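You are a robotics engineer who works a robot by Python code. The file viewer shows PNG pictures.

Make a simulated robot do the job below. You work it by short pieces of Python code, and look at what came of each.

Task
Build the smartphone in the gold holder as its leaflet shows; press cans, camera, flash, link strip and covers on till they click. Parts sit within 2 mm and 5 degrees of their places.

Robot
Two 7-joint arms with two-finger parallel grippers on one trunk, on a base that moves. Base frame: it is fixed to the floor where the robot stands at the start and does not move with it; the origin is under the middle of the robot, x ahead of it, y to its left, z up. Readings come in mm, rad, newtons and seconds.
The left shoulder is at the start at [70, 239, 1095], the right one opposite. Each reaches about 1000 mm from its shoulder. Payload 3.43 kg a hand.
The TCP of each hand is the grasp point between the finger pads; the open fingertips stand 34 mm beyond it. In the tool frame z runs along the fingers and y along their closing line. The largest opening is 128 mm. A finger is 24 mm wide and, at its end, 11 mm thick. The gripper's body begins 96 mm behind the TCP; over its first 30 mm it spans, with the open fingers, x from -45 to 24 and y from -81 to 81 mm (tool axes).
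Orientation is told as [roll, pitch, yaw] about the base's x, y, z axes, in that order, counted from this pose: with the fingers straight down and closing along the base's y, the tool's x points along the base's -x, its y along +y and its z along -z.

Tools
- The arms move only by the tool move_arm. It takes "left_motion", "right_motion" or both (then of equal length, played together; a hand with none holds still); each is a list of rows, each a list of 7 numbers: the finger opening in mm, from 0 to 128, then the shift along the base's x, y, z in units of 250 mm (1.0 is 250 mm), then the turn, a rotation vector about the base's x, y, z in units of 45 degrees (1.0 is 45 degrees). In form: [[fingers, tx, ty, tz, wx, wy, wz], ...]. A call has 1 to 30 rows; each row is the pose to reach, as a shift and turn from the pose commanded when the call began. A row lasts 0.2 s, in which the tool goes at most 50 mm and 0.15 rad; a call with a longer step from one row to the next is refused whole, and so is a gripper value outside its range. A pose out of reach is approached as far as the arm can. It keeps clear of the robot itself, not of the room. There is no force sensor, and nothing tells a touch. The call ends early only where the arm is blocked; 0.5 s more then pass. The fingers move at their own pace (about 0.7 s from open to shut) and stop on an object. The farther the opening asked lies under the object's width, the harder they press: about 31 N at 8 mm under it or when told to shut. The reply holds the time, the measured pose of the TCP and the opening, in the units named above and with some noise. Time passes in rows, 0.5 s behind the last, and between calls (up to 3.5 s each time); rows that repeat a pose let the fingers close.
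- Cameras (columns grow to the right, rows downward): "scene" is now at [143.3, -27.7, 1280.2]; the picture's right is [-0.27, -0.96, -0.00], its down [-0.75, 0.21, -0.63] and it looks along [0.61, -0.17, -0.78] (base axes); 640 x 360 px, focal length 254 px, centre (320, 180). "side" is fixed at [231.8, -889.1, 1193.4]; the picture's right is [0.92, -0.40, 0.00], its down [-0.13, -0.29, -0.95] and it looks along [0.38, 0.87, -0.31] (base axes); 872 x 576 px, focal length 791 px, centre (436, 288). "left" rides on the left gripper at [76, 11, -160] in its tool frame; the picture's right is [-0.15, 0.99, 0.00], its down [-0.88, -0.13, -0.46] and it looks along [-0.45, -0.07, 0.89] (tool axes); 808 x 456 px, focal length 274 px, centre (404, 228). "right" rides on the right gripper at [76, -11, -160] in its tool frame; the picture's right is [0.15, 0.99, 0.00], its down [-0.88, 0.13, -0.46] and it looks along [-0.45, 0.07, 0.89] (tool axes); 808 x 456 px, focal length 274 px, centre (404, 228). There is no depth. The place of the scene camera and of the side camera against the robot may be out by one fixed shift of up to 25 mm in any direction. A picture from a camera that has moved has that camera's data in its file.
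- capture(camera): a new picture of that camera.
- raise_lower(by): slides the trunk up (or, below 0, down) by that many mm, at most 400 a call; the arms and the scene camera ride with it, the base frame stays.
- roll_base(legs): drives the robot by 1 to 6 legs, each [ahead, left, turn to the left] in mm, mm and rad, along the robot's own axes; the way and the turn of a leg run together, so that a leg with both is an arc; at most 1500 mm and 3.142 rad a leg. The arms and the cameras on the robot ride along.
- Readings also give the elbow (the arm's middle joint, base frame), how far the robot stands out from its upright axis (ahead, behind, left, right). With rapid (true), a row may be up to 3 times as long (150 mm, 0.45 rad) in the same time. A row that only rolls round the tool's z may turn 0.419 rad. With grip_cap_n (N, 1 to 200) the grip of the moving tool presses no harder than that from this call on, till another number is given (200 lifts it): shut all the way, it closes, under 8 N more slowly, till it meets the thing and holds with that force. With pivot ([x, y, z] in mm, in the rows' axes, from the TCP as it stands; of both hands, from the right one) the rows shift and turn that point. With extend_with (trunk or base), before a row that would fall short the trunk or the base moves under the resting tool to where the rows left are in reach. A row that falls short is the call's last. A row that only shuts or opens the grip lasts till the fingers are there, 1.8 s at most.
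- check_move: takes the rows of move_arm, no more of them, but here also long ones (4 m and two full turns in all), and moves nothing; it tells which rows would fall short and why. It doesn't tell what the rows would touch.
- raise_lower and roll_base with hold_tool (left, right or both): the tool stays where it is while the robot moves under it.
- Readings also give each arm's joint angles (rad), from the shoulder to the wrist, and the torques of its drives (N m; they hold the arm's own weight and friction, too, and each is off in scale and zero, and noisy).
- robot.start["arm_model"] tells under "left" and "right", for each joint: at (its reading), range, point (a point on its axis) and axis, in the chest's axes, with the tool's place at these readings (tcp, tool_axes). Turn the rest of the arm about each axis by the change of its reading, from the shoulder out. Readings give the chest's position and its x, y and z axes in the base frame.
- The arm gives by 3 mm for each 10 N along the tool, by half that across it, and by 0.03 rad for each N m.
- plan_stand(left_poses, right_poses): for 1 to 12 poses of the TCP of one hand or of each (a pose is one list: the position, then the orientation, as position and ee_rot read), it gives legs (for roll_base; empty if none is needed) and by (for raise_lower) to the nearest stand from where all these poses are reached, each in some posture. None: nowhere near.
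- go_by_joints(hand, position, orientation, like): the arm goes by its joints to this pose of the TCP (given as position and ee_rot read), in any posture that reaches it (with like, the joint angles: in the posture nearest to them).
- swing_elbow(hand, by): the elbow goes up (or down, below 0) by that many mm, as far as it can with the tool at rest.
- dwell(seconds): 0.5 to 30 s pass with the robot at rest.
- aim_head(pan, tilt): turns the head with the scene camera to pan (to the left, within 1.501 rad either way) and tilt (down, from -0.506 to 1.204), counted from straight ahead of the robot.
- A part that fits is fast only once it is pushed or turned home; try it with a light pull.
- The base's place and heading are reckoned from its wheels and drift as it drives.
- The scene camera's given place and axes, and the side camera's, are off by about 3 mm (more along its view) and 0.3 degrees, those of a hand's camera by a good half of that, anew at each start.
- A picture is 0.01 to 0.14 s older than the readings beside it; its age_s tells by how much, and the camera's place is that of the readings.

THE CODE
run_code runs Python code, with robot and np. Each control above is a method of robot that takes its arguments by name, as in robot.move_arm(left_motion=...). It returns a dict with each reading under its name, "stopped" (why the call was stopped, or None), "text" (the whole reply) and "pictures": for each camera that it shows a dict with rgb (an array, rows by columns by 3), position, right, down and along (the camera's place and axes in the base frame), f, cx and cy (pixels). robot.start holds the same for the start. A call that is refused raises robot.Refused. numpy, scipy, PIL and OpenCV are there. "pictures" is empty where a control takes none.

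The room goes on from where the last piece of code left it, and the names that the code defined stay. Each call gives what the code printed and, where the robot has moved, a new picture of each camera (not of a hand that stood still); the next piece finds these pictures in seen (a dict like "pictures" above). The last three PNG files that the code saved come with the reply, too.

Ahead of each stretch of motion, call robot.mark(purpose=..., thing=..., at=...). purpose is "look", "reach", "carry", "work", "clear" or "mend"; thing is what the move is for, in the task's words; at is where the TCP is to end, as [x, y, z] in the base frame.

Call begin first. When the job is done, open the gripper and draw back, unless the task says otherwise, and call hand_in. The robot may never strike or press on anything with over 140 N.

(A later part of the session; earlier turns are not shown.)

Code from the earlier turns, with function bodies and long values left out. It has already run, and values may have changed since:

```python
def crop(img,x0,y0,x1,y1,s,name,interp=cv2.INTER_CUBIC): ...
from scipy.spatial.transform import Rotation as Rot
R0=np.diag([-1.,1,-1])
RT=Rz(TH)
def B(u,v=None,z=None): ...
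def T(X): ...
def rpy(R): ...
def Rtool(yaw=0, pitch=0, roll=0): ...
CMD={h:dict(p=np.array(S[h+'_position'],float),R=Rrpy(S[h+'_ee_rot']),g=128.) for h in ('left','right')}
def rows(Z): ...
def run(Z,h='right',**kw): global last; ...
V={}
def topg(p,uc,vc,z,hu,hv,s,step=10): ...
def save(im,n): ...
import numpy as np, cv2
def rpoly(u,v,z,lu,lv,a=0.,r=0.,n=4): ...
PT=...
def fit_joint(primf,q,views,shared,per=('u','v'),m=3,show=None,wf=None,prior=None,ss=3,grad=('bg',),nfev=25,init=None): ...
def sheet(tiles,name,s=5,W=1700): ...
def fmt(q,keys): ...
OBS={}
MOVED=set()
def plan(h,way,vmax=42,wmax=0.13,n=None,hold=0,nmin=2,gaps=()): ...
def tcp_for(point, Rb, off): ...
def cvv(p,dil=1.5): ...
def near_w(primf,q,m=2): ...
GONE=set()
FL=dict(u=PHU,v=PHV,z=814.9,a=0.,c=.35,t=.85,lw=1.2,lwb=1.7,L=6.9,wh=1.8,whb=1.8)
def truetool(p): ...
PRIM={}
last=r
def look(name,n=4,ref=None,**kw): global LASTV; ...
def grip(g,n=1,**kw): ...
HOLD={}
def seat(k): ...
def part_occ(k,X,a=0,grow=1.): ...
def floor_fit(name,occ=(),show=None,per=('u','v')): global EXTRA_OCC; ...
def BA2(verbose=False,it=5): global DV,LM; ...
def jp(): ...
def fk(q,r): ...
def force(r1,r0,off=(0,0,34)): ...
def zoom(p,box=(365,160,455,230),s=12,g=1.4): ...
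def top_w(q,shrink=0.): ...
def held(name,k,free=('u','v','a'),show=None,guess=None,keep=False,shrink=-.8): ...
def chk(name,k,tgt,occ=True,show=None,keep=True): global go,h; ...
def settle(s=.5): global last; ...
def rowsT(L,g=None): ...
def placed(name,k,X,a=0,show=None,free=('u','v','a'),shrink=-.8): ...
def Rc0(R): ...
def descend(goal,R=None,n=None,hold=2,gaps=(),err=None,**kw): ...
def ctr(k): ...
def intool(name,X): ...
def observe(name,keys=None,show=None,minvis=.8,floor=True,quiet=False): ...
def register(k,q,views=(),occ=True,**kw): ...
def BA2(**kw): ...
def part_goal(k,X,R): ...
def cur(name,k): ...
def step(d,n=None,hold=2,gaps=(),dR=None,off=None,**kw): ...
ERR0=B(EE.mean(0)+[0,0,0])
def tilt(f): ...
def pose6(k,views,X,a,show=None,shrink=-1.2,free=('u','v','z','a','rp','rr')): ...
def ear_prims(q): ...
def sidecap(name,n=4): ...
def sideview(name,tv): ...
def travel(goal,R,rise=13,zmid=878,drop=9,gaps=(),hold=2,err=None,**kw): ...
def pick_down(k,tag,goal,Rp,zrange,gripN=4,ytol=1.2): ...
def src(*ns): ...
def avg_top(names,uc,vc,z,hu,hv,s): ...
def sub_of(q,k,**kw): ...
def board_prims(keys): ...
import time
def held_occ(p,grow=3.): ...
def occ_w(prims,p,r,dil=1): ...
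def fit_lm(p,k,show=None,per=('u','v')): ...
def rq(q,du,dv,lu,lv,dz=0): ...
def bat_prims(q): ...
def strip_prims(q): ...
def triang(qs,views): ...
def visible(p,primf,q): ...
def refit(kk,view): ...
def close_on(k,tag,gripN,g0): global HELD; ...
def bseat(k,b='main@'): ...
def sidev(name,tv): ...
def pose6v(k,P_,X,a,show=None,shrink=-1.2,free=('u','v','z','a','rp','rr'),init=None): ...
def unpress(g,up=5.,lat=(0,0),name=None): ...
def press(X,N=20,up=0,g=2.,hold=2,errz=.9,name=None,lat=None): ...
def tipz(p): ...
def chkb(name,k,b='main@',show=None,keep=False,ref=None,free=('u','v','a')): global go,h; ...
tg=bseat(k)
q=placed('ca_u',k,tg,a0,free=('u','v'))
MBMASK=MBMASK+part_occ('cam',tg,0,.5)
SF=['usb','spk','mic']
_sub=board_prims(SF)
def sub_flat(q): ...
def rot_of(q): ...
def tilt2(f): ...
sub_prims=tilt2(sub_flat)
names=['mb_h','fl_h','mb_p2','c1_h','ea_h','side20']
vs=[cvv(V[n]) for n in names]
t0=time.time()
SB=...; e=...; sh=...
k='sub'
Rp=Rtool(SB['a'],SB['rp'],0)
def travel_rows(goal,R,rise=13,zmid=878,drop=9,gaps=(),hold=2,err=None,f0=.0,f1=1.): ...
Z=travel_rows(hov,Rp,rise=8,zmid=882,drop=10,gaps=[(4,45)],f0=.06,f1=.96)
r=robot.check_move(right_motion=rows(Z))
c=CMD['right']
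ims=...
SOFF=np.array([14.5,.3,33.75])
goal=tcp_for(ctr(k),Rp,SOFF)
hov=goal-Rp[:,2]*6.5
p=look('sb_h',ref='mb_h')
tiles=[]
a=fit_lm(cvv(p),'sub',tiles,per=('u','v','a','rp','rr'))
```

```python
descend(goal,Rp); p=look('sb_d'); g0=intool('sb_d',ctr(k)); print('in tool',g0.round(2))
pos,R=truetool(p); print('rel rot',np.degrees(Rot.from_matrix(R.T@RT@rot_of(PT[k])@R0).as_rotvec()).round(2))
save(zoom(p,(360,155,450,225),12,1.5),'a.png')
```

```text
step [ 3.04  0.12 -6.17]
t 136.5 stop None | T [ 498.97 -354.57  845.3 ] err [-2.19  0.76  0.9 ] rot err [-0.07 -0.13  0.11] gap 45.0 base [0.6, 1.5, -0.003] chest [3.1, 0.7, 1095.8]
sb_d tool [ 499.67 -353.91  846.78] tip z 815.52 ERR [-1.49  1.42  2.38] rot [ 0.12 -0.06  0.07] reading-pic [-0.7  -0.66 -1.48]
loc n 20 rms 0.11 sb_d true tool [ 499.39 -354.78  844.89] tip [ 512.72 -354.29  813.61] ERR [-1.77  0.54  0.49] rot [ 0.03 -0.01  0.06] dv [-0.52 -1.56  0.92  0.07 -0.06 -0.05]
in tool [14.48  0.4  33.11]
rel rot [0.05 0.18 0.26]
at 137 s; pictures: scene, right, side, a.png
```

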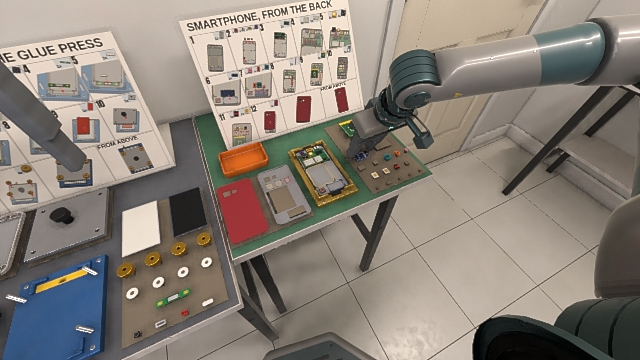

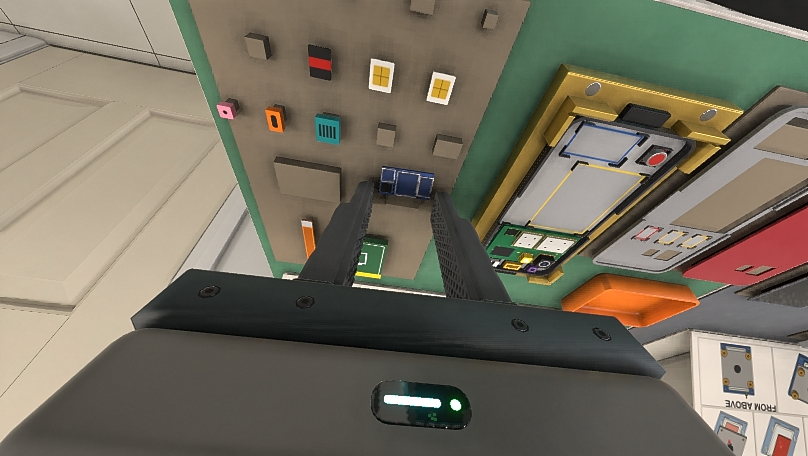

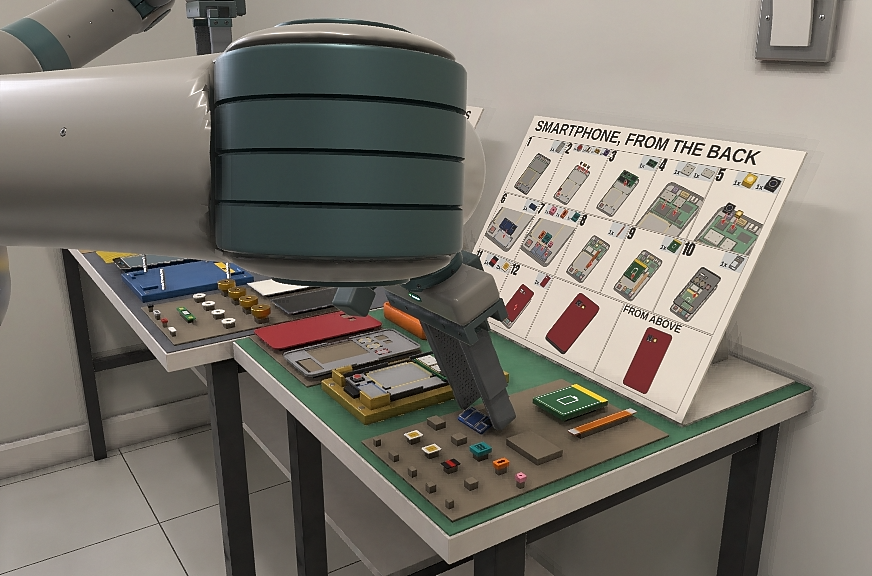

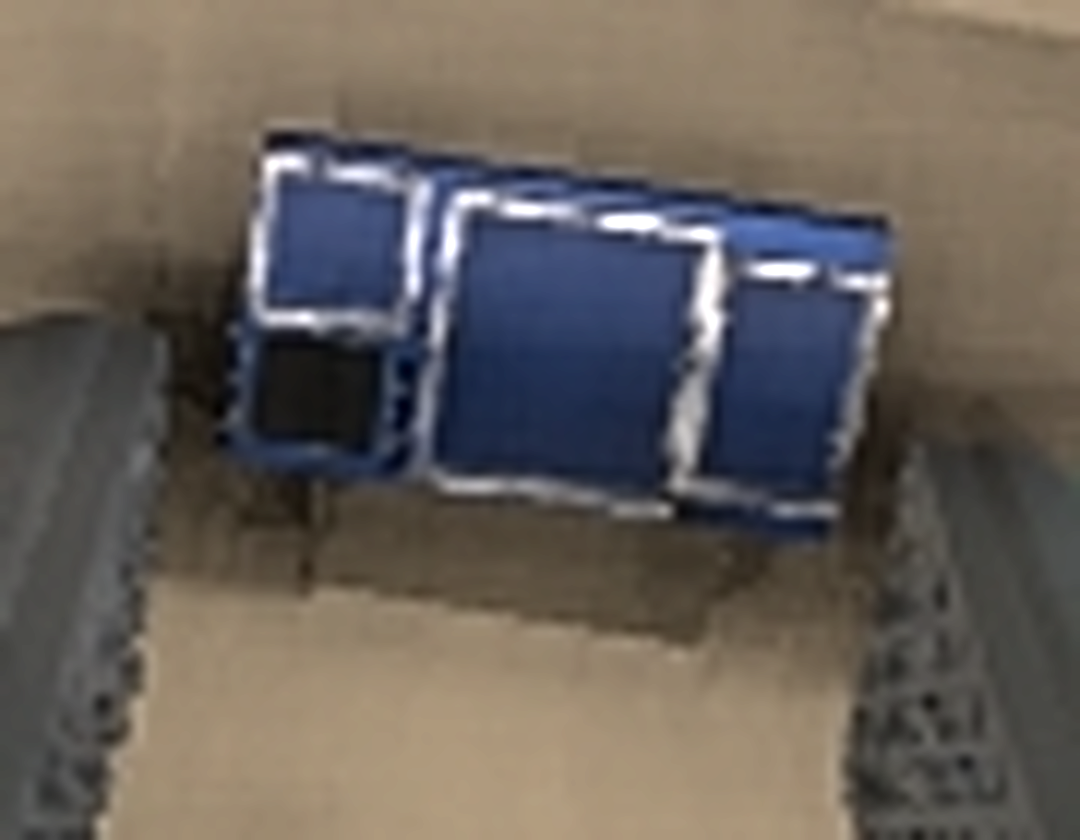

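```python
def held6(name,k,zt=None,free=('u','v','a','rp','rr'),show=None,keep=False,shrink=-.8,prior=dict(a=1,rp=3,rr=3),wf=None):
    p=cvv(V[name],dil=0); pos,R=truetool(V[name]); H=HOLD[k]; off=np.array(H['off'],float); zt=off[2] if zt is None else zt; Rr=H['Rr']; f=PRIM[k]; cam=(np.asarray(p['position'])-pos)@R
    for it in range(2):
        X=T(pos+R@off); e3=Rot.from_matrix(RT.T@R@Rr).as_euler('xyz',degrees=True); q=dict(PT[k],u=X[0],v=X[1],z=X[2],rr=e3[0],rp=e3[1],a=e3[2],pu=0)
        o,e=fit_joint(f,q,[p],[],per=free,wf=(wf or near_w)(f,q,0),grad=('d1','d2','body'),m=3,nfev=12,show=show if it else None,prior=prior); q=o[0]
        off=(B(np.array([q['u'],q['v'],q['z']]))-pos)@R; off=cam+(off-cam)*(zt-cam[2])/(off[2]-cam[2]); Rr=R.T@RT@rot_of(q)
    print('held6',k,'off',off.round(2),'rel',np.degrees(Rot.from_matrix(R0.T@Rr).as_rotvec()).round(2),'rms %.1f'%e,end=' ')
    if not keep: H.update(off=off,Rr=Rr)
    H['X']=T(pos+R@H['off']); H['e']=Rot.from_matrix(RT.T@R@H['Rr']).as_euler('xyz',degrees=True); H['a']=H['e'][2]; H['da']=H['a']-np.degrees(rpy(RT.T@R)[2]); print('at',H['X'].round(2),'rpy',H['e'].round(2)); return H
MOVED.add(k); grip(0,1,grip_cap_n=5); jp(); p=look('sb_g'); g=intool('sb_g',ctr(k)); print('in tool',g.round(2)); pos,R=truetool(p)
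HOLD[k]=dict(off=g.copy(),Rr=R.T@RT@rot_of(PT[k]),da=0.); tiles=[]; held6('sb_g',k,zt=(g[2]+min(g[2],g0[2]))/2,show=tiles); HELD=k; sidecap('side21')
sheet(tiles+[zoom(p,(360,155,450,225),1,1.5)],'a.png',10); crop(V['side21']['rgb'],450,398,520,442,20,'b.png')
```

```text
t 138.1 stop None | T [ 499.02 -354.27  845.4 ] err [-2.14  1.06  1.  ] rot err [0.03 0.11 0.09] gap 38.1 base [0.6, 1.5, -0.003] chest [3.1, 0.7, 1095.8]
[1.761, 1.004, -1.915, 2.264, -1.984, 1.178, -1.993] [18.24, -2.43, 8.26, -0.1, -0.39, -0.42, 0.03] [323.0, -583.4, 1136.0]
sb_g tool [ 498.11 -354.57  844.45] tip z 813.14 ERR [-3.05  0.75  0.05] rot [0.17 0.14 0.09] reading-pic [0.91 0.3  0.95]
loc n 19 rms 0.11 sb_g true tool [ 499.43 -354.49  844.95] tip [ 512.67 -353.96  813.64] ERR [-1.73  0.84  0.55] rot [0.09 0.15 0.06] dv [ 0.05  1.31  0.69  0.03 -0.07 -0.04]
in tool [14.46  0.07 33.19]
held6 sub off [14.5   0.48 33.15] rel [3.09 0.13 0.84] rms 13.7 at [ 498.98 -354.02  808.77] rpy [  2.74 -22.83   3.16]
at 138 s; pictures: scene, right, side, a.png, b.png
```

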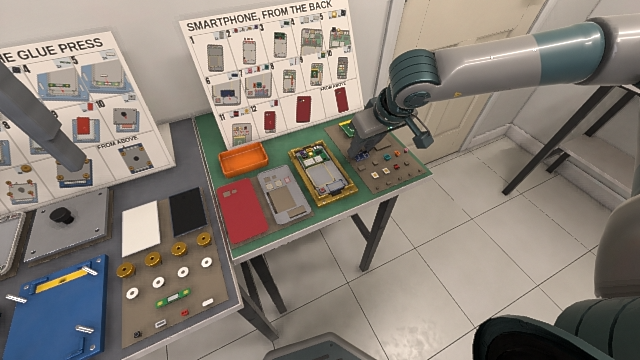

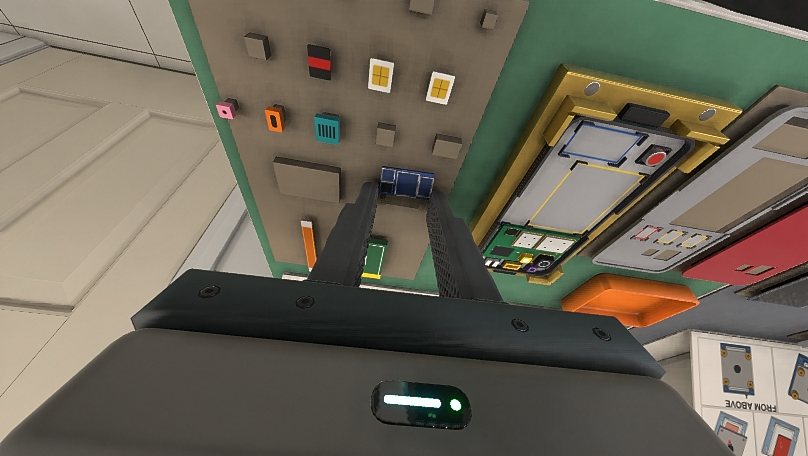

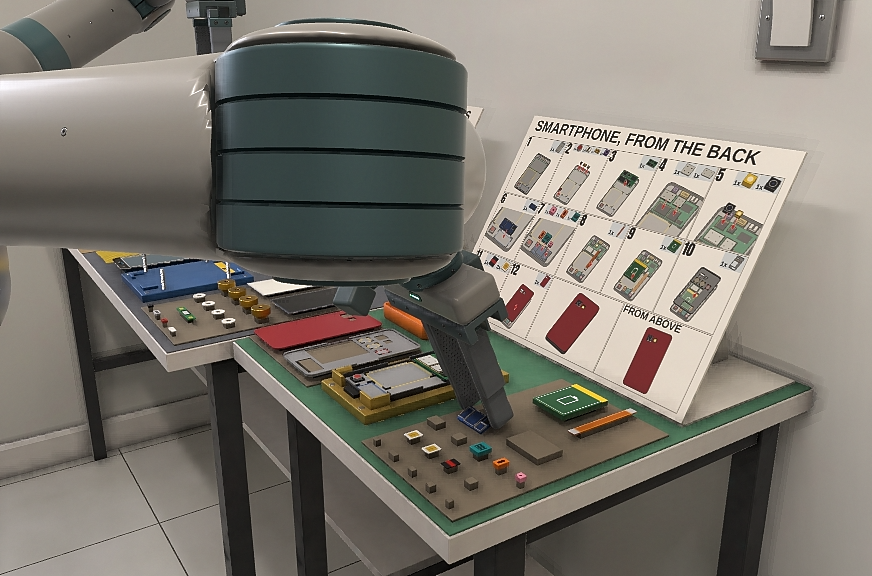

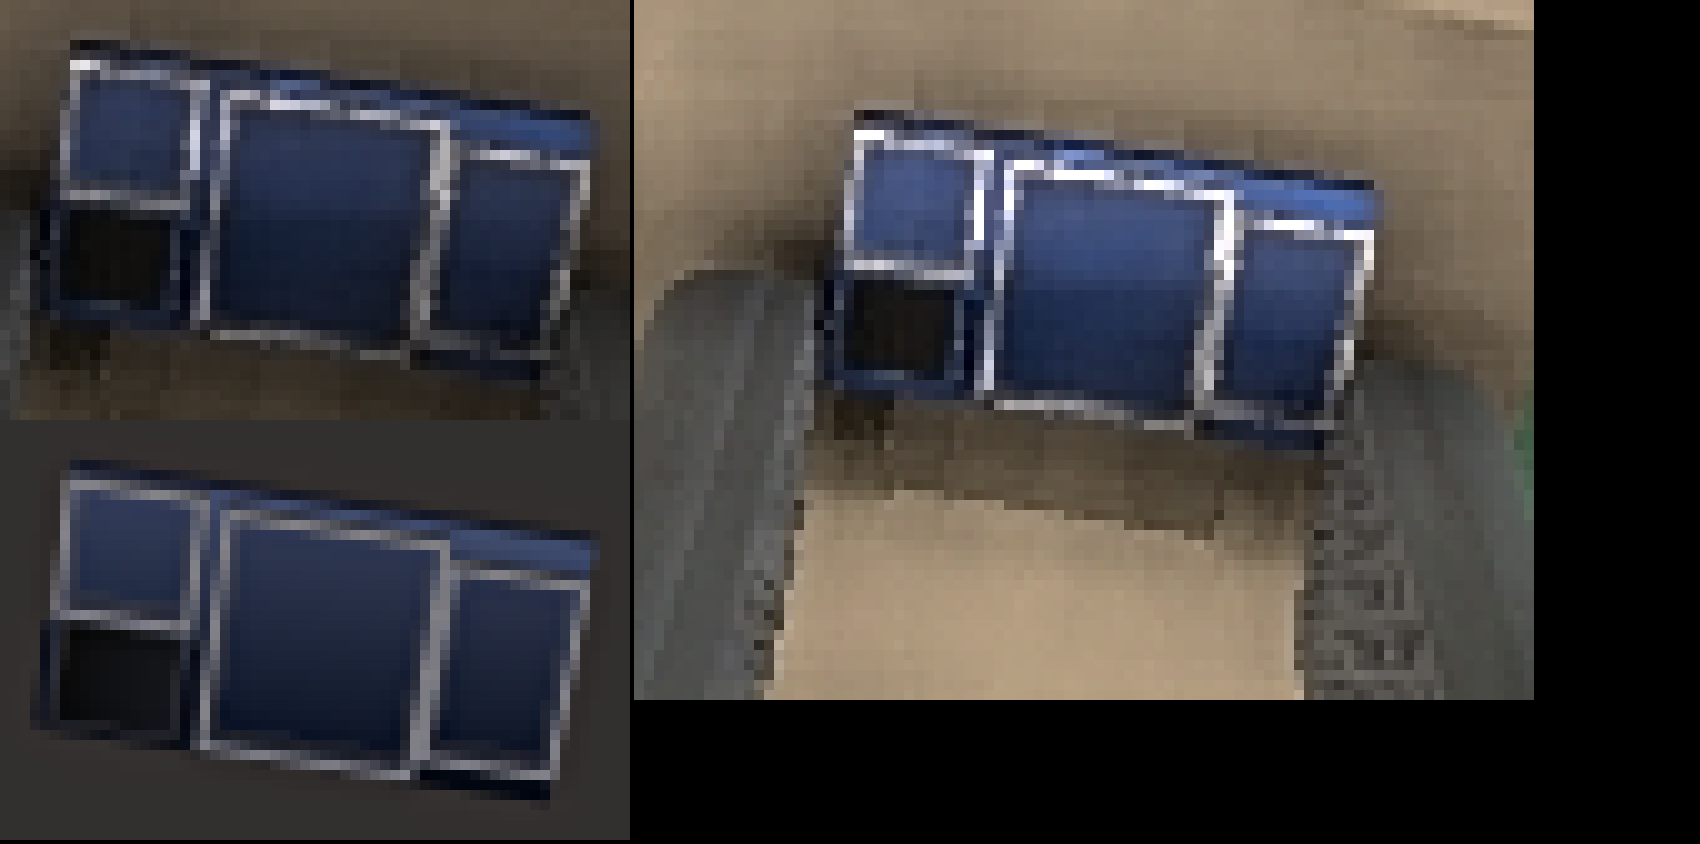

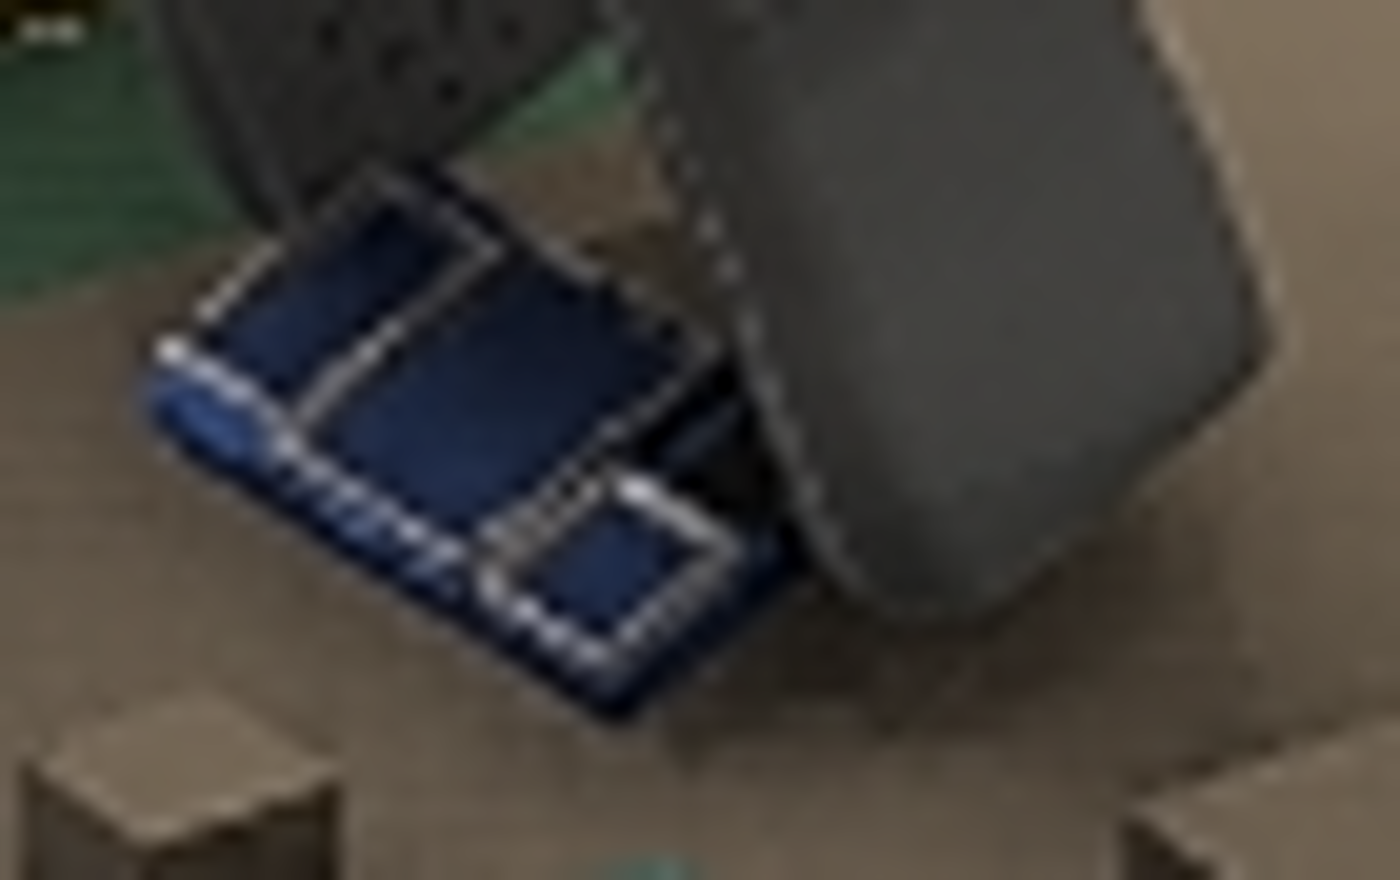

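```python
def sub_flat(q):
    out=[(('d2',)+x[1:] if (x[0]=='d1' and i>6) else x) for i,x in enumerate(_sub(q))]; s=sub_of(q,'con')
    out[6]=('d1',rpoly(s['u'],s['v'],q['z'],s['lu']-2*q.get('clw',.7),s['lv']-2*q.get('clw',.7),q['a'])); out[5]=('l2',out[5][1]); return out
sub_prims=tilt2(sub_flat); PRIM['sub']=sub_prims; PT['sub']['clw']=.7
tiles=[]; vs=[cvv(V[n]) for n in ['sb_h','sb_d','mb_h','fl_h','ca_h','mb_p2']]+[cvv(V['side20'])]
sh=['a','rp','rr','lu','lv','h','c','t','wh','gh','gc','clw','lw']+[kk+s for kk in SF+['con'] for s in('_u','_v')]
o,e=fit_joint(sub_prims,PT['sub'],vs,sh,wf=near_w(sub_prims,PT['sub'],1),show=tiles,nfev=7,prior=dict(a=1,rp=.5,rr=.5),grad=('bg','d2')); X=triang(o,vs); SB=dict(o[0],u=X[0],v=X[1],z=X[2]); print(e,fmt(SB,['u','v','z']+sh)); PT['sub']=SB
def two_view(k,hv,sv,free=('u','v','z','a','rp','rr'),show=None,q=None,keep=False):
    pos,R=truetool(V[hv]); H=HOLD[k]; X=T(pos+R@H['off']); e3=Rot.from_matrix(RT.T@R@H['Rr']).as_euler('xyz',degrees=True); q=dict(PT[k],u=X[0],v=X[1],z=X[2],rr=e3[0],rp=e3[1],a=e3[2],pu=0); f=PRIM[k]
    for it in range(2):
        o,e=fit_joint(f,q,[cvv(V[hv],dil=0),sidev(sv,hv)],list(free),per=(),wf=near_w(f,q,0),grad=('d2','body'),m=3,nfev=12,show=show if it else None,prior=dict(u=1,v=1,z=1,a=.5,rp=.3,rr=.3)); q=o[0]
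    off=(B(np.array([q['u'],q['v'],q['z']]))-pos)@R; Rr=R.T@RT@rot_of(q); print('two view',fmt(q,['u','v','z','a','rp','rr']),'off',off.round(2),'rel',np.degrees(Rot.from_matrix(R0.T@Rr).as_rotvec()).round(2),'rms %.1f'%e)
    if not keep: H.update(off=off,Rr=Rr)
    return q
q=two_view(k,'sb_g','side21',show=tiles); sheet(tiles,'a.png',5)
```

```text
triang [ 499.02 -354.45  808.74] [0.07, 0.03, 0.04, 0.03, 0.06, 0.05, 0.06]
13.35037293023955 u=499.02 v=-354.45 z=808.74 a=1.93 rp=-23.07 rr=0.06 lu=19.83 lv=37.83 h=2.78 c=0.45 t=0.62 wh=1.82 gh=1.45 gc=0.53 clw=0.62 lw=0.03 usb_u=-0.03 usb_v=13.80 spk_u=-0.01 spk_v=0.52 mic_u=-4.68 mic_v=-13.90 con_u=5.02 con_v=-13.97
two view u=498.86 v=-354.09 z=808.94 a=2.44 rp=-23.41 rr=0.60 off [14.54  0.41 32.94] rel [ 0.67 -0.47  0.18] rms 12.4
at 138 s; pictures: a.png
```

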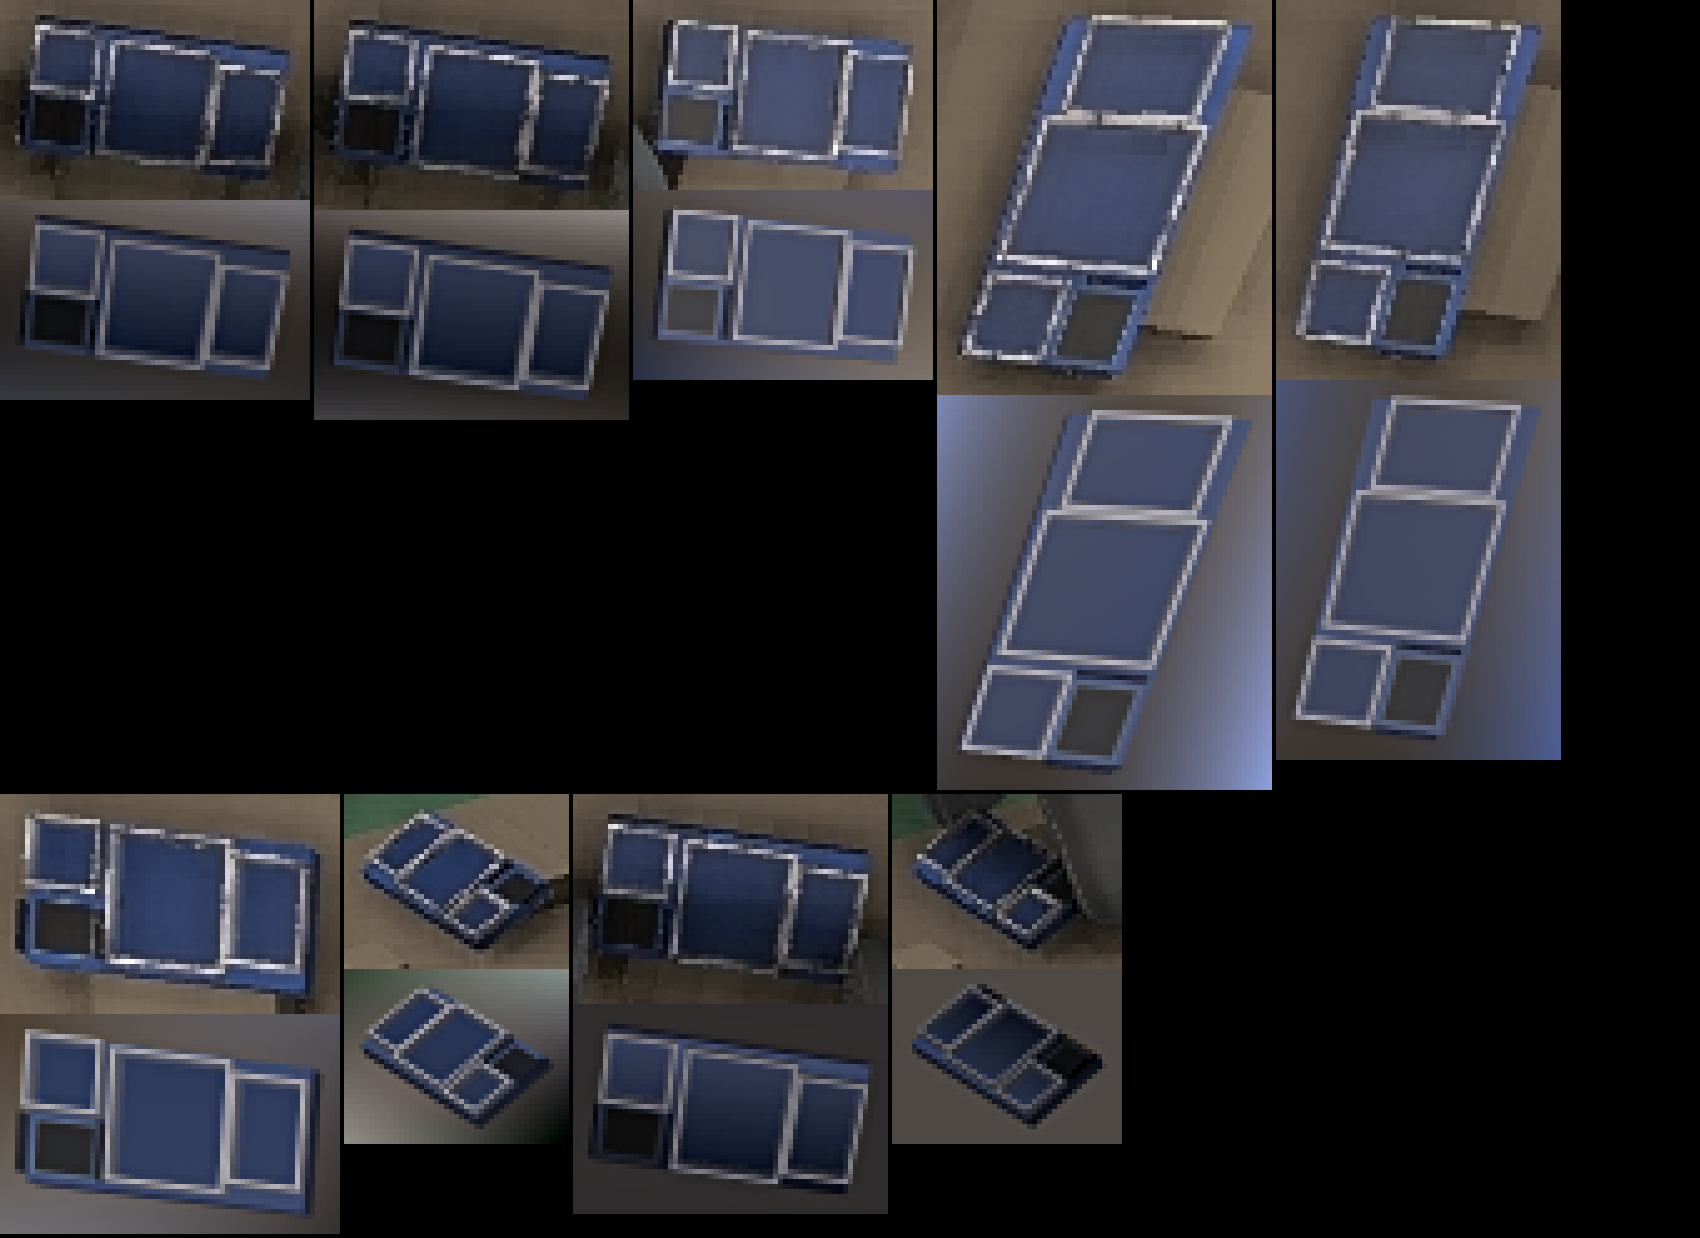

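```python
PT[k]['h']=2.9; tg=seat('sub')+[0,0,2.9]; Rp=Rtool(FL['a']-.18,0.3,-.3); goal=part_goal(k,tg,Rp); print(T(goal),'tip34-floor at seat',T(goal)[2]-34-FL['z'])
robot.mark(purpose='carry',thing='sub board',at=(goal+[0,0,4.3]).tolist())
run(travel_rows(goal+[0,0,10.2]+B(np.array([.4,0,0])),Rp,rise=14,zmid=880,drop=9,f0=.03,f1=.98,err=B(np.array([-1.4,1.3,.9])))); GONE.add('p_sub')
p=look('sb_p1',ref='mb_r'); sidecap('side22'); tiles=[]; jp(); REF=last; q=two_view(k,'sb_p1','side22',show=tiles,keep=True); h=held6('sb_p1',k,free=('u','v','a'),show=tiles,keep=True)
d=floor_fit('sb_p1',part_occ(k,h['X'],h['a']),tiles); go=tg+d-h['X']; print('go',go.round(2),'tip %.2f'%tipz(p)); sheet(tiles,'a.png',6)
```

```text
[ 454.1296043  -248.17697742  849.1555593 ] tip34-floor at seat 1.7691301450620358
t 140.0 stop None | T [ 454.63 -249.17  859.9 ] err [-1.3   0.3   1.44] rot err [-0.07  0.16  0.13] gap 38.1 base [0.6, 1.5, -0.003] chest [4.0, -0.4, 1092.7]
sb_p1 tool [ 453.41 -247.68  860.74] tip z 826.75 ERR [-2.52  1.8   2.29] rot [0.03 0.2  0.05] reading-pic [ 1.22 -1.5  -0.84]
loc n 10 rms 0.04 sb_p1 true tool [ 454.68 -248.53  859.93] tip [ 454.4  -248.68  825.93] ERR [-1.25  0.95  1.48] rot [-0.05  0.18  0.08] dv [-0.83  0.62  1.24 -0.01 -0.06 -0.07]
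[1.819, 0.688, -1.871, 2.166, -1.489, 1.354, -1.868] [22.0, -1.62, 8.06, -1.68, -0.07, -0.34, -0.05] [413.5, -486.6, 1171.3]
two view u=439.88 v=-248.17 z=827.15 a=-0.23 rp=-1.27 rr=0.19 off [14.53  0.41 32.9 ] rel [ 0.46 -1.75  0.15] rms 13.2
held6 sub off [14.53  0.41 32.94] rel [ 0.67 -0.47  0.2 ] rms 13.5 at [ 439.87 -248.17  827.11] rpy [ 0.4  0.  -0.2]
floor offset [0.02 0.05 0.  ] da 0.00 rms 3.8
go [ -0.43   0.4  -10.82] tip 12.55
at 140 s; pictures: scene, right, side, a.png
```

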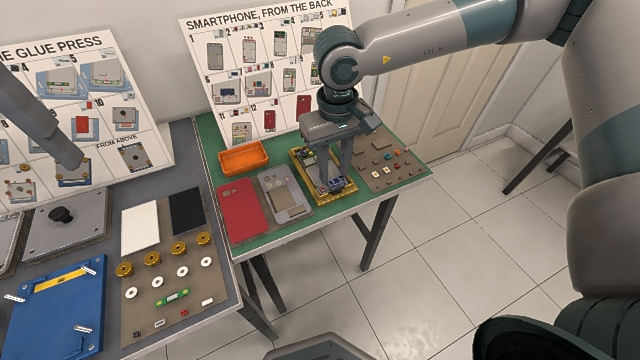

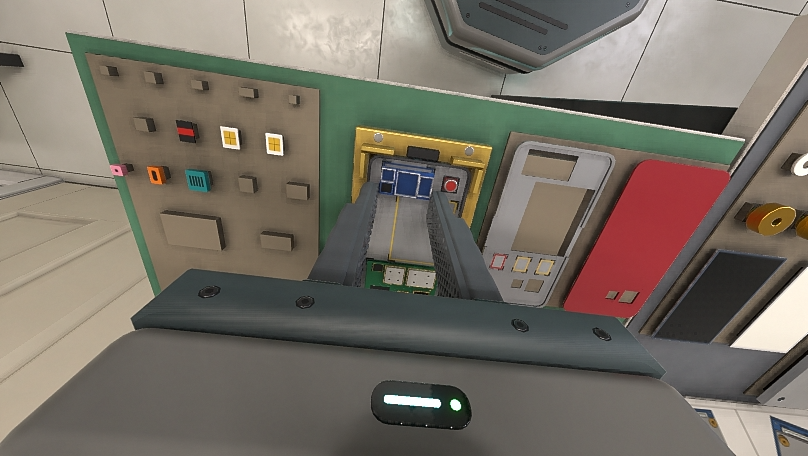

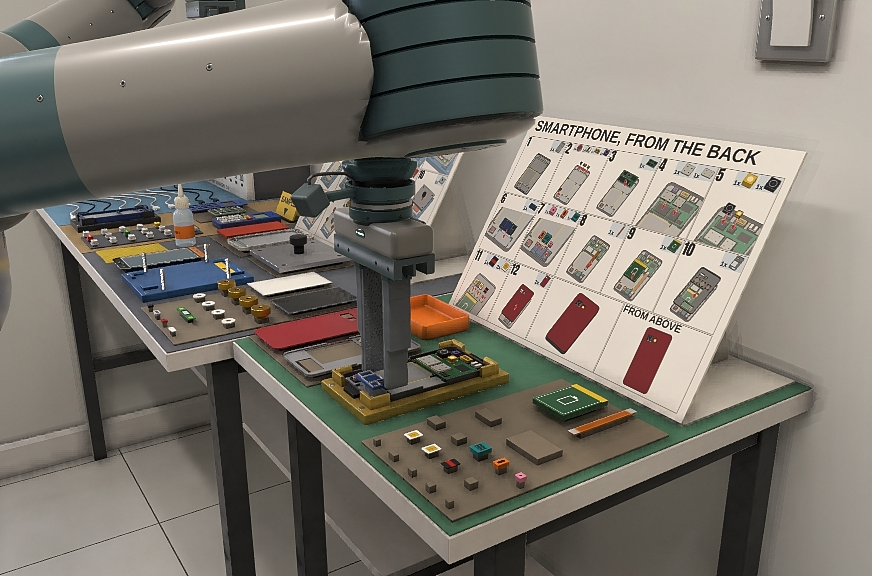

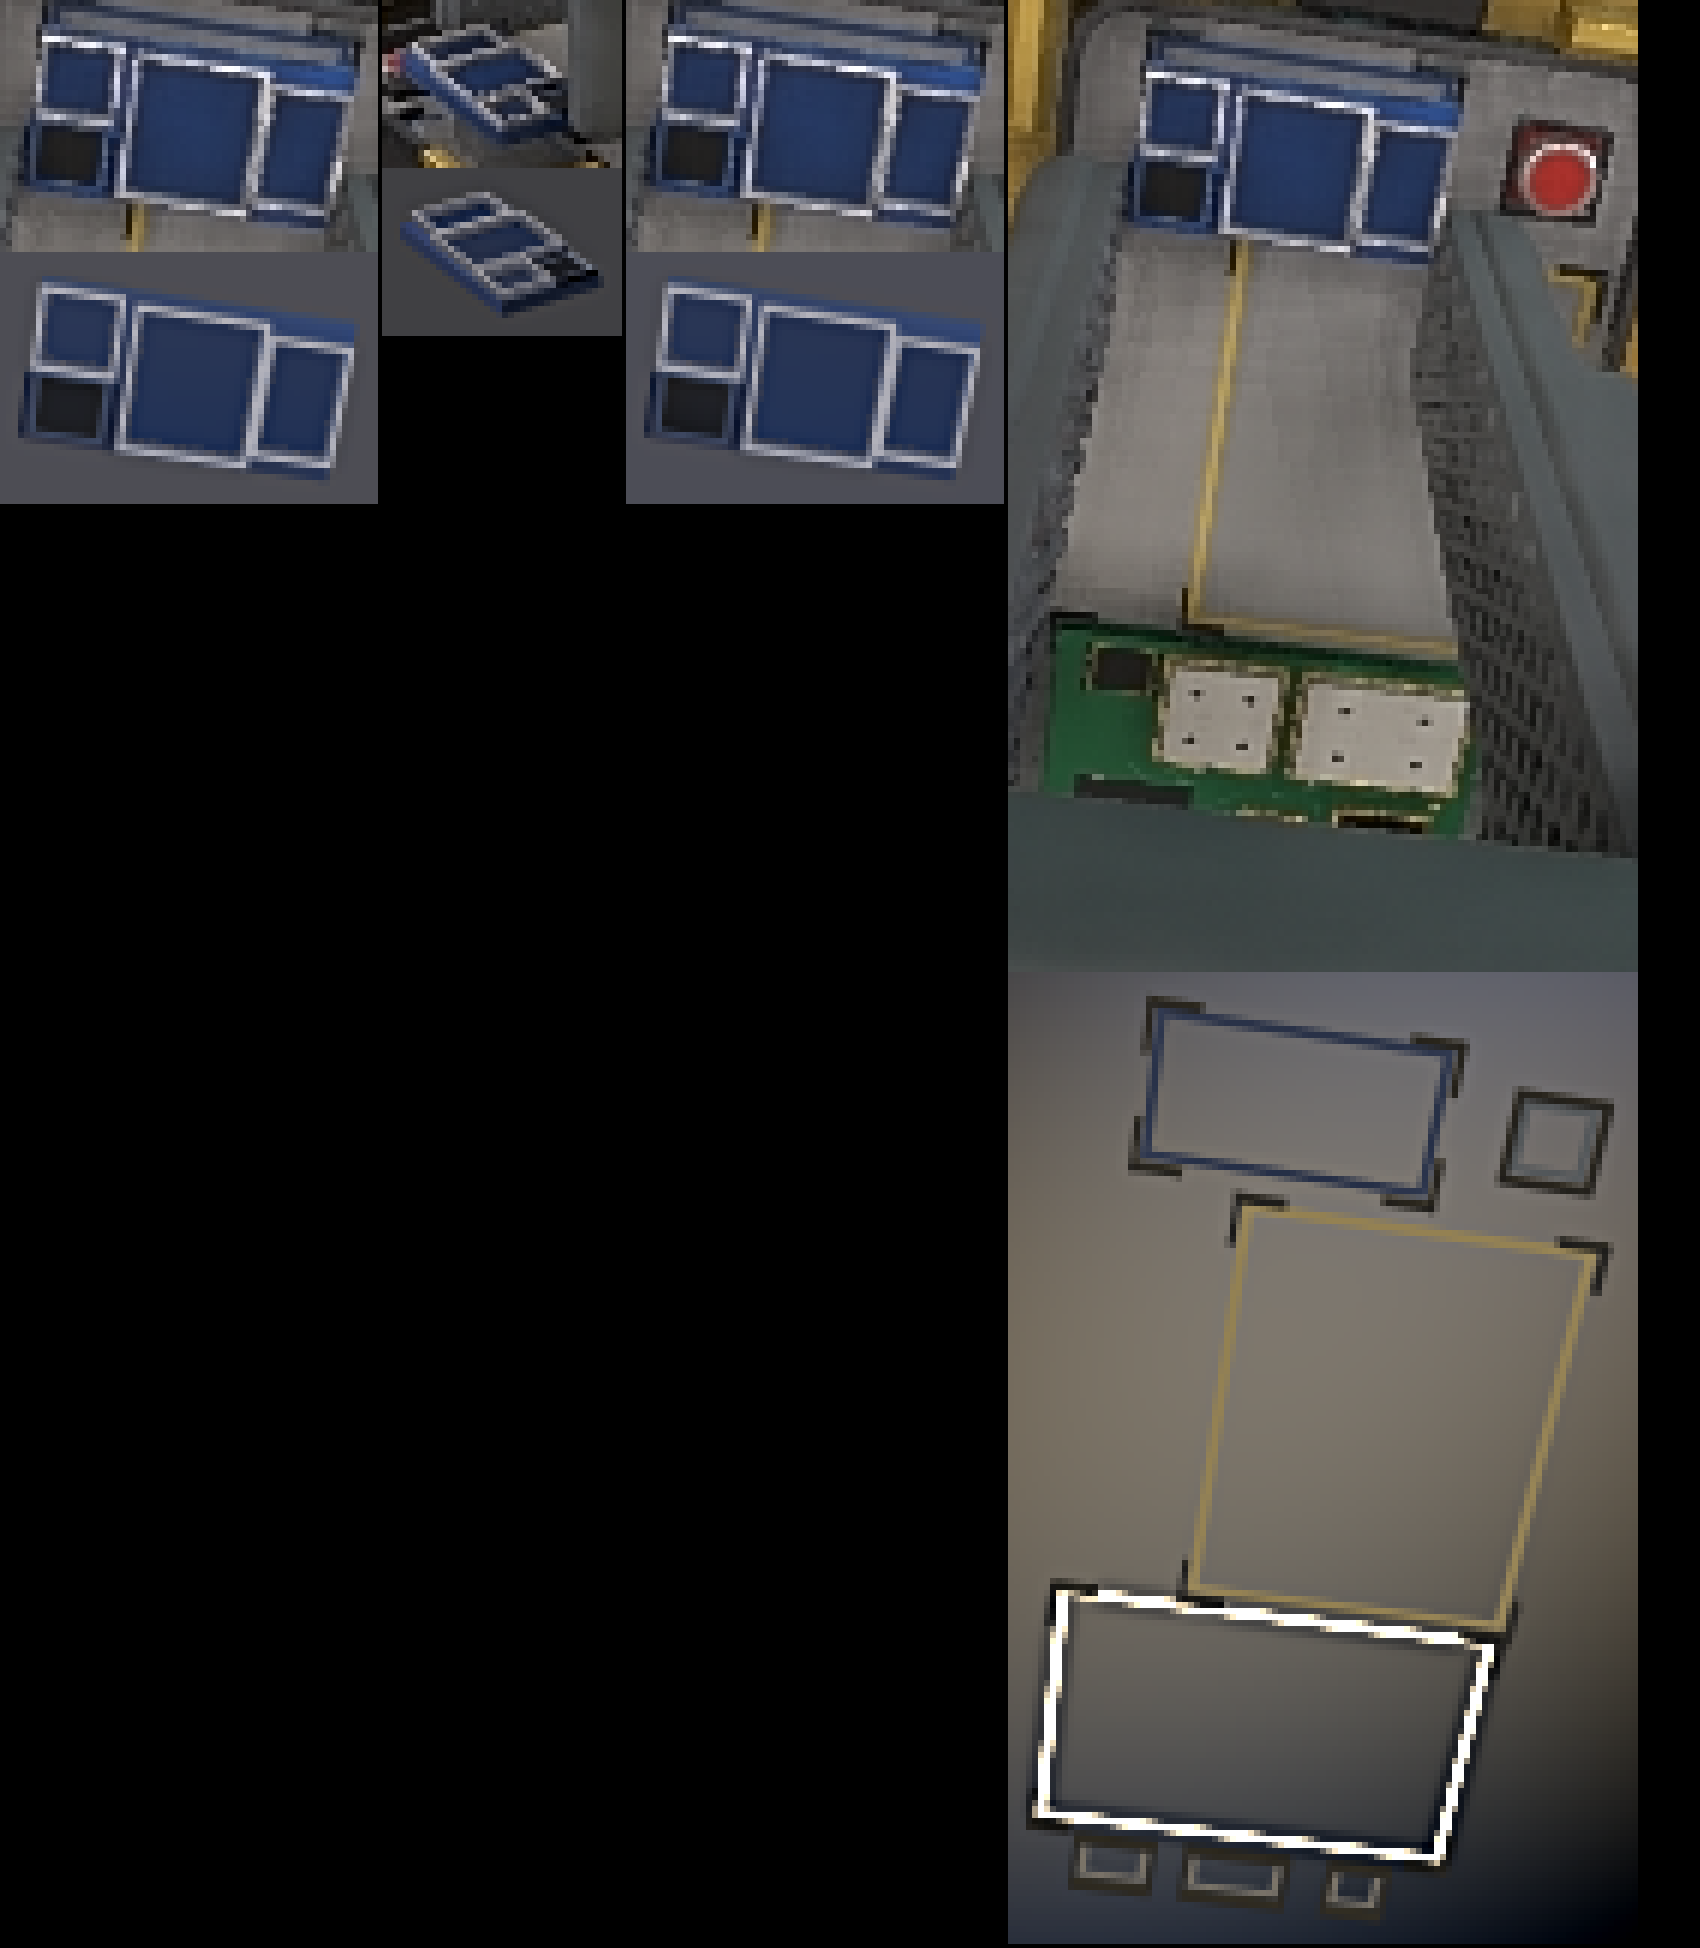

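```python
def chk6(name,k,tgt,show=None,keep=True,free=('u','v','a')):
    global go,h
    p=look(name); h=held6(name,k,free=free,show=show,keep=keep); d=floor_fit(name,part_occ(k,h['X'],h['a']),show); go=tgt+d-h['X']; print('go',go.round(2),'tip %.2f'%tipz(p),'F',force(last,REF)[0].round(1)); return p
step([-0.35,0.35,-4.7],n=2); p=chk6('sb_p2',k,tg)
```

```text
step [-0.35  0.35 -4.7 ]
t 140.9 stop None | T [ 454.57 -248.96  854.3 ] err [-1.01  0.17  0.54] rot err [-0.12 -0.01  0.24] gap 38.1 base [0.6, 1.5, -0.003] chest [4.0, -0.4, 1092.7]
sb_p2 tool [ 454.16 -248.13  855.07] tip z 821.07 ERR [-1.42  0.99  1.32] rot [0.09 0.03 0.08] reading-pic [ 0.4  -0.83 -0.77]
loc n 9 rms 0.05 sb_p2 true tool [ 454.32 -248.45  855.  ] tip [ 454.1  -248.62  821.  ] ERR [-1.26  0.67  1.24] rot [-0.06  0.07  0.11] dv [ 0.03  0.24  0.13  0.06 -0.12 -0.09]
held6 sub off [14.53  0.4  32.94] rel [ 0.67 -0.47  0.19] rms 13.2 at [ 439.57 -248.11  822.14] rpy [ 0.39 -0.1  -0.17]
floor offset [0.02 0.01 0.  ] da 0.00 rms 3.6
go [-0.13  0.3  -5.86] tip 7.61 F [-0.4 -0.4  0.3]
at 141 s; pictures: scene, right, side
```

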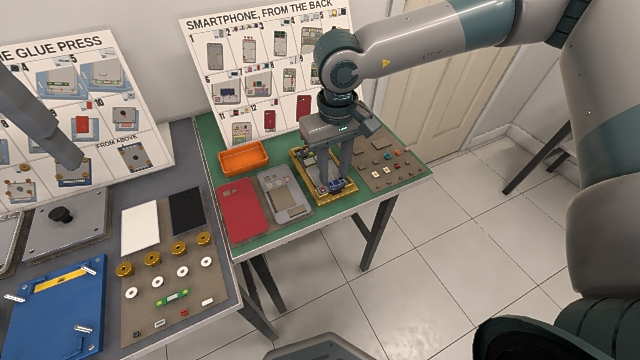

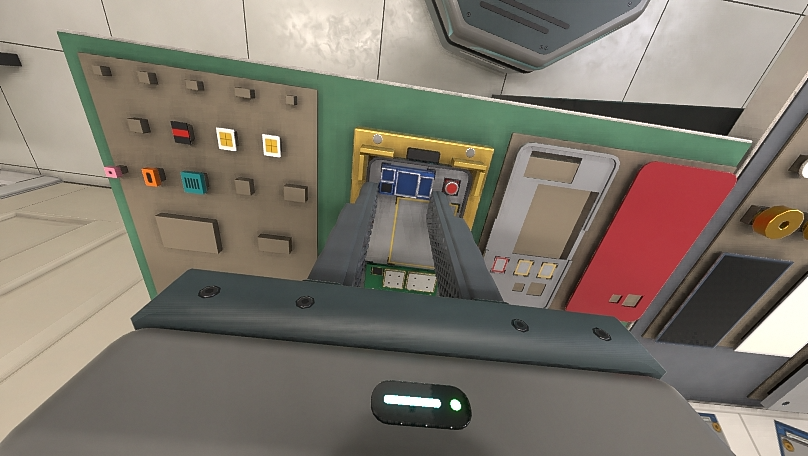

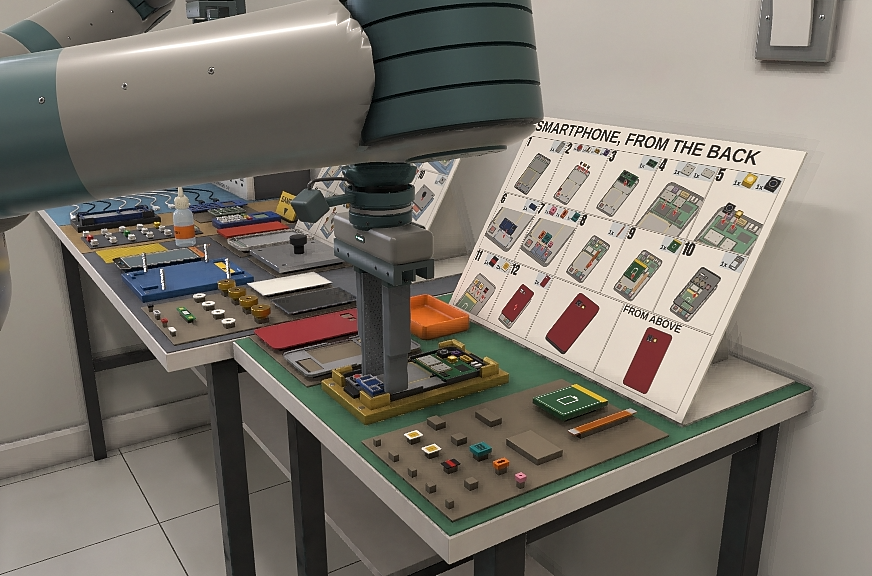

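```python
step([-0.1,0.25,-1.2],n=1); p=chk6('sb_p3',k,tg)
```

```text
step [-0.1   0.25 -1.2 ]
t 141.6 stop None | T [ 454.52 -248.65  853.7 ] err [-0.96  0.23  1.14] rot err [-0.12 -0.01  0.24] gap 38.1 base [0.6, 1.5, -0.003] chest [4.0, -0.3, 1092.7]
sb_p3 tool [ 453.74 -246.87  855.42] tip z 821.43 ERR [-1.74  2.01  2.87] rot [0.02 0.06 0.06] reading-pic [ 0.78 -1.78 -1.72]
loc n 9 rms 0.03 sb_p3 true tool [ 454.41 -247.99  854.15] tip [ 454.2  -248.16  820.15] ERR [-1.07  0.89  1.59] rot [-0.06  0.05  0.1 ] dv [-1.02 -0.11  1.37  0.01 -0.06 -0.08]
held6 sub off [14.53  0.4  32.94] rel [ 0.67 -0.47  0.19] rms 13.2 at [ 439.67 -247.65  821.29] rpy [ 0.39 -0.12 -0.18]
floor offset [ 0.03 -0.05  0.  ] da 0.00 rms 3.8
go [-0.21 -0.23 -5.  ] tip 6.76 F [-0.3 -0.1  0. ]
at 142 s; pictures: scene, side
```

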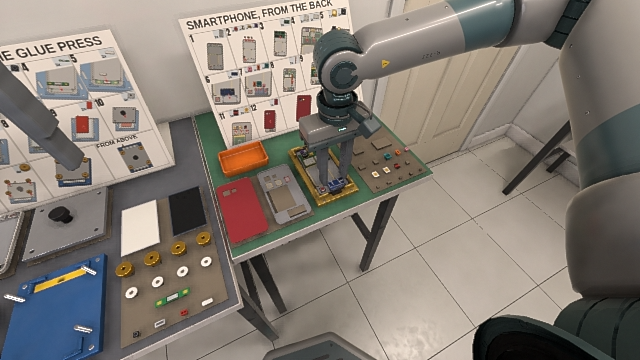

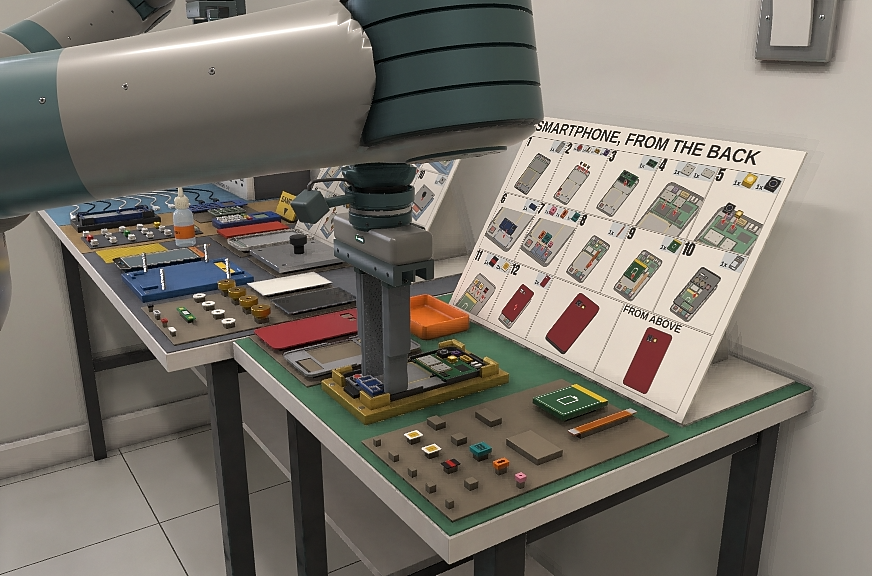

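```python
robot.mark(purpose='clear',thing='sub board',at=B(np.array([454.4,-248.,854.2])).tolist())
grip(43,1); HELD=None; p=look('sb_r'); sidecap('side23'); tiles=[]
def pose_two(k,hv,sv,X,a,free=('u','v','z','a','rp','rr'),show=None,init=None,occ=(),shrink=-.5):
    q=dict(PT[k],u=X[0],v=X[1],z=X[2],rr=0.,rp=0.,a=a,pu=0); q.update(init or {}); f=PRIM[k]; P_=[cvv(V[hv],dil=0)]+([sidev(sv,hv)] if sv else [])
    for it in range(2):
        w0=top_w(q,shrink); o,e=fit_joint(f,q,P_,list(free),per=(),wf=lambda pp,r:w0(pp,r)*occ_w(list(occ),pp,r,0),grad=('d2','body'),m=3,nfev=12,show=show if it else None,prior=dict(u=1,v=1,z=1,a=.5,rp=.3,rr=.3)); q=o[0]
    print(k,'off',(np.array([q['u'],q['v'],q['z']])-X).round(2),'yaw %.2f pitch %.1f roll %.1f'%(q['a']-a,q['rp'],q['rr']),'rms %.2f'%e); return q
q6=pose_two(k,'sb_r','side23',tg,FL['a'],show=tiles); q=pose_two(k,'sb_r',None,tg,FL['a'],free=('u','v','a'))
sheet(tiles+[zoom(p,(360,150,460,220),1,1.5)],'a.png',9); crop(V['side23']['rgb'],340,360,410,410,20,'b.png')
```

```text
t 142.2 stop None | T [ 454.04 -249.07  853.9 ] err [-1.44 -0.19  1.34] rot err [-0.24  0.04  0.24] gap 43.5 base [0.6, 1.5, -0.003] chest [4.0, -0.4, 1092.7]
sb_r tool [ 453.27 -247.23  855.63] tip z 821.63 ERR [-2.21  1.65  3.07] rot [0.02 0.13 0.06] reading-pic [ 0.77 -1.84 -1.73]
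loc n 8 rms 0.02 sb_r true tool [ 453.93 -248.36  854.26] tip [ 453.68 -248.53  820.26] ERR [-1.55  0.52  1.7 ] rot [-0.07  0.11  0.11] dv [-1.   -0.22  1.45 -0.01 -0.06 -0.09]
sub off [ 0.14  0.2  -0.16] yaw -0.01 pitch -0.4 roll -0.1 rms 11.51
sub off [0.12 0.19 0.  ] yaw 0.07 pitch 0.0 roll 0.0 rms 11.77
at 142 s; pictures: scene, right, side, a.png, b.png
```

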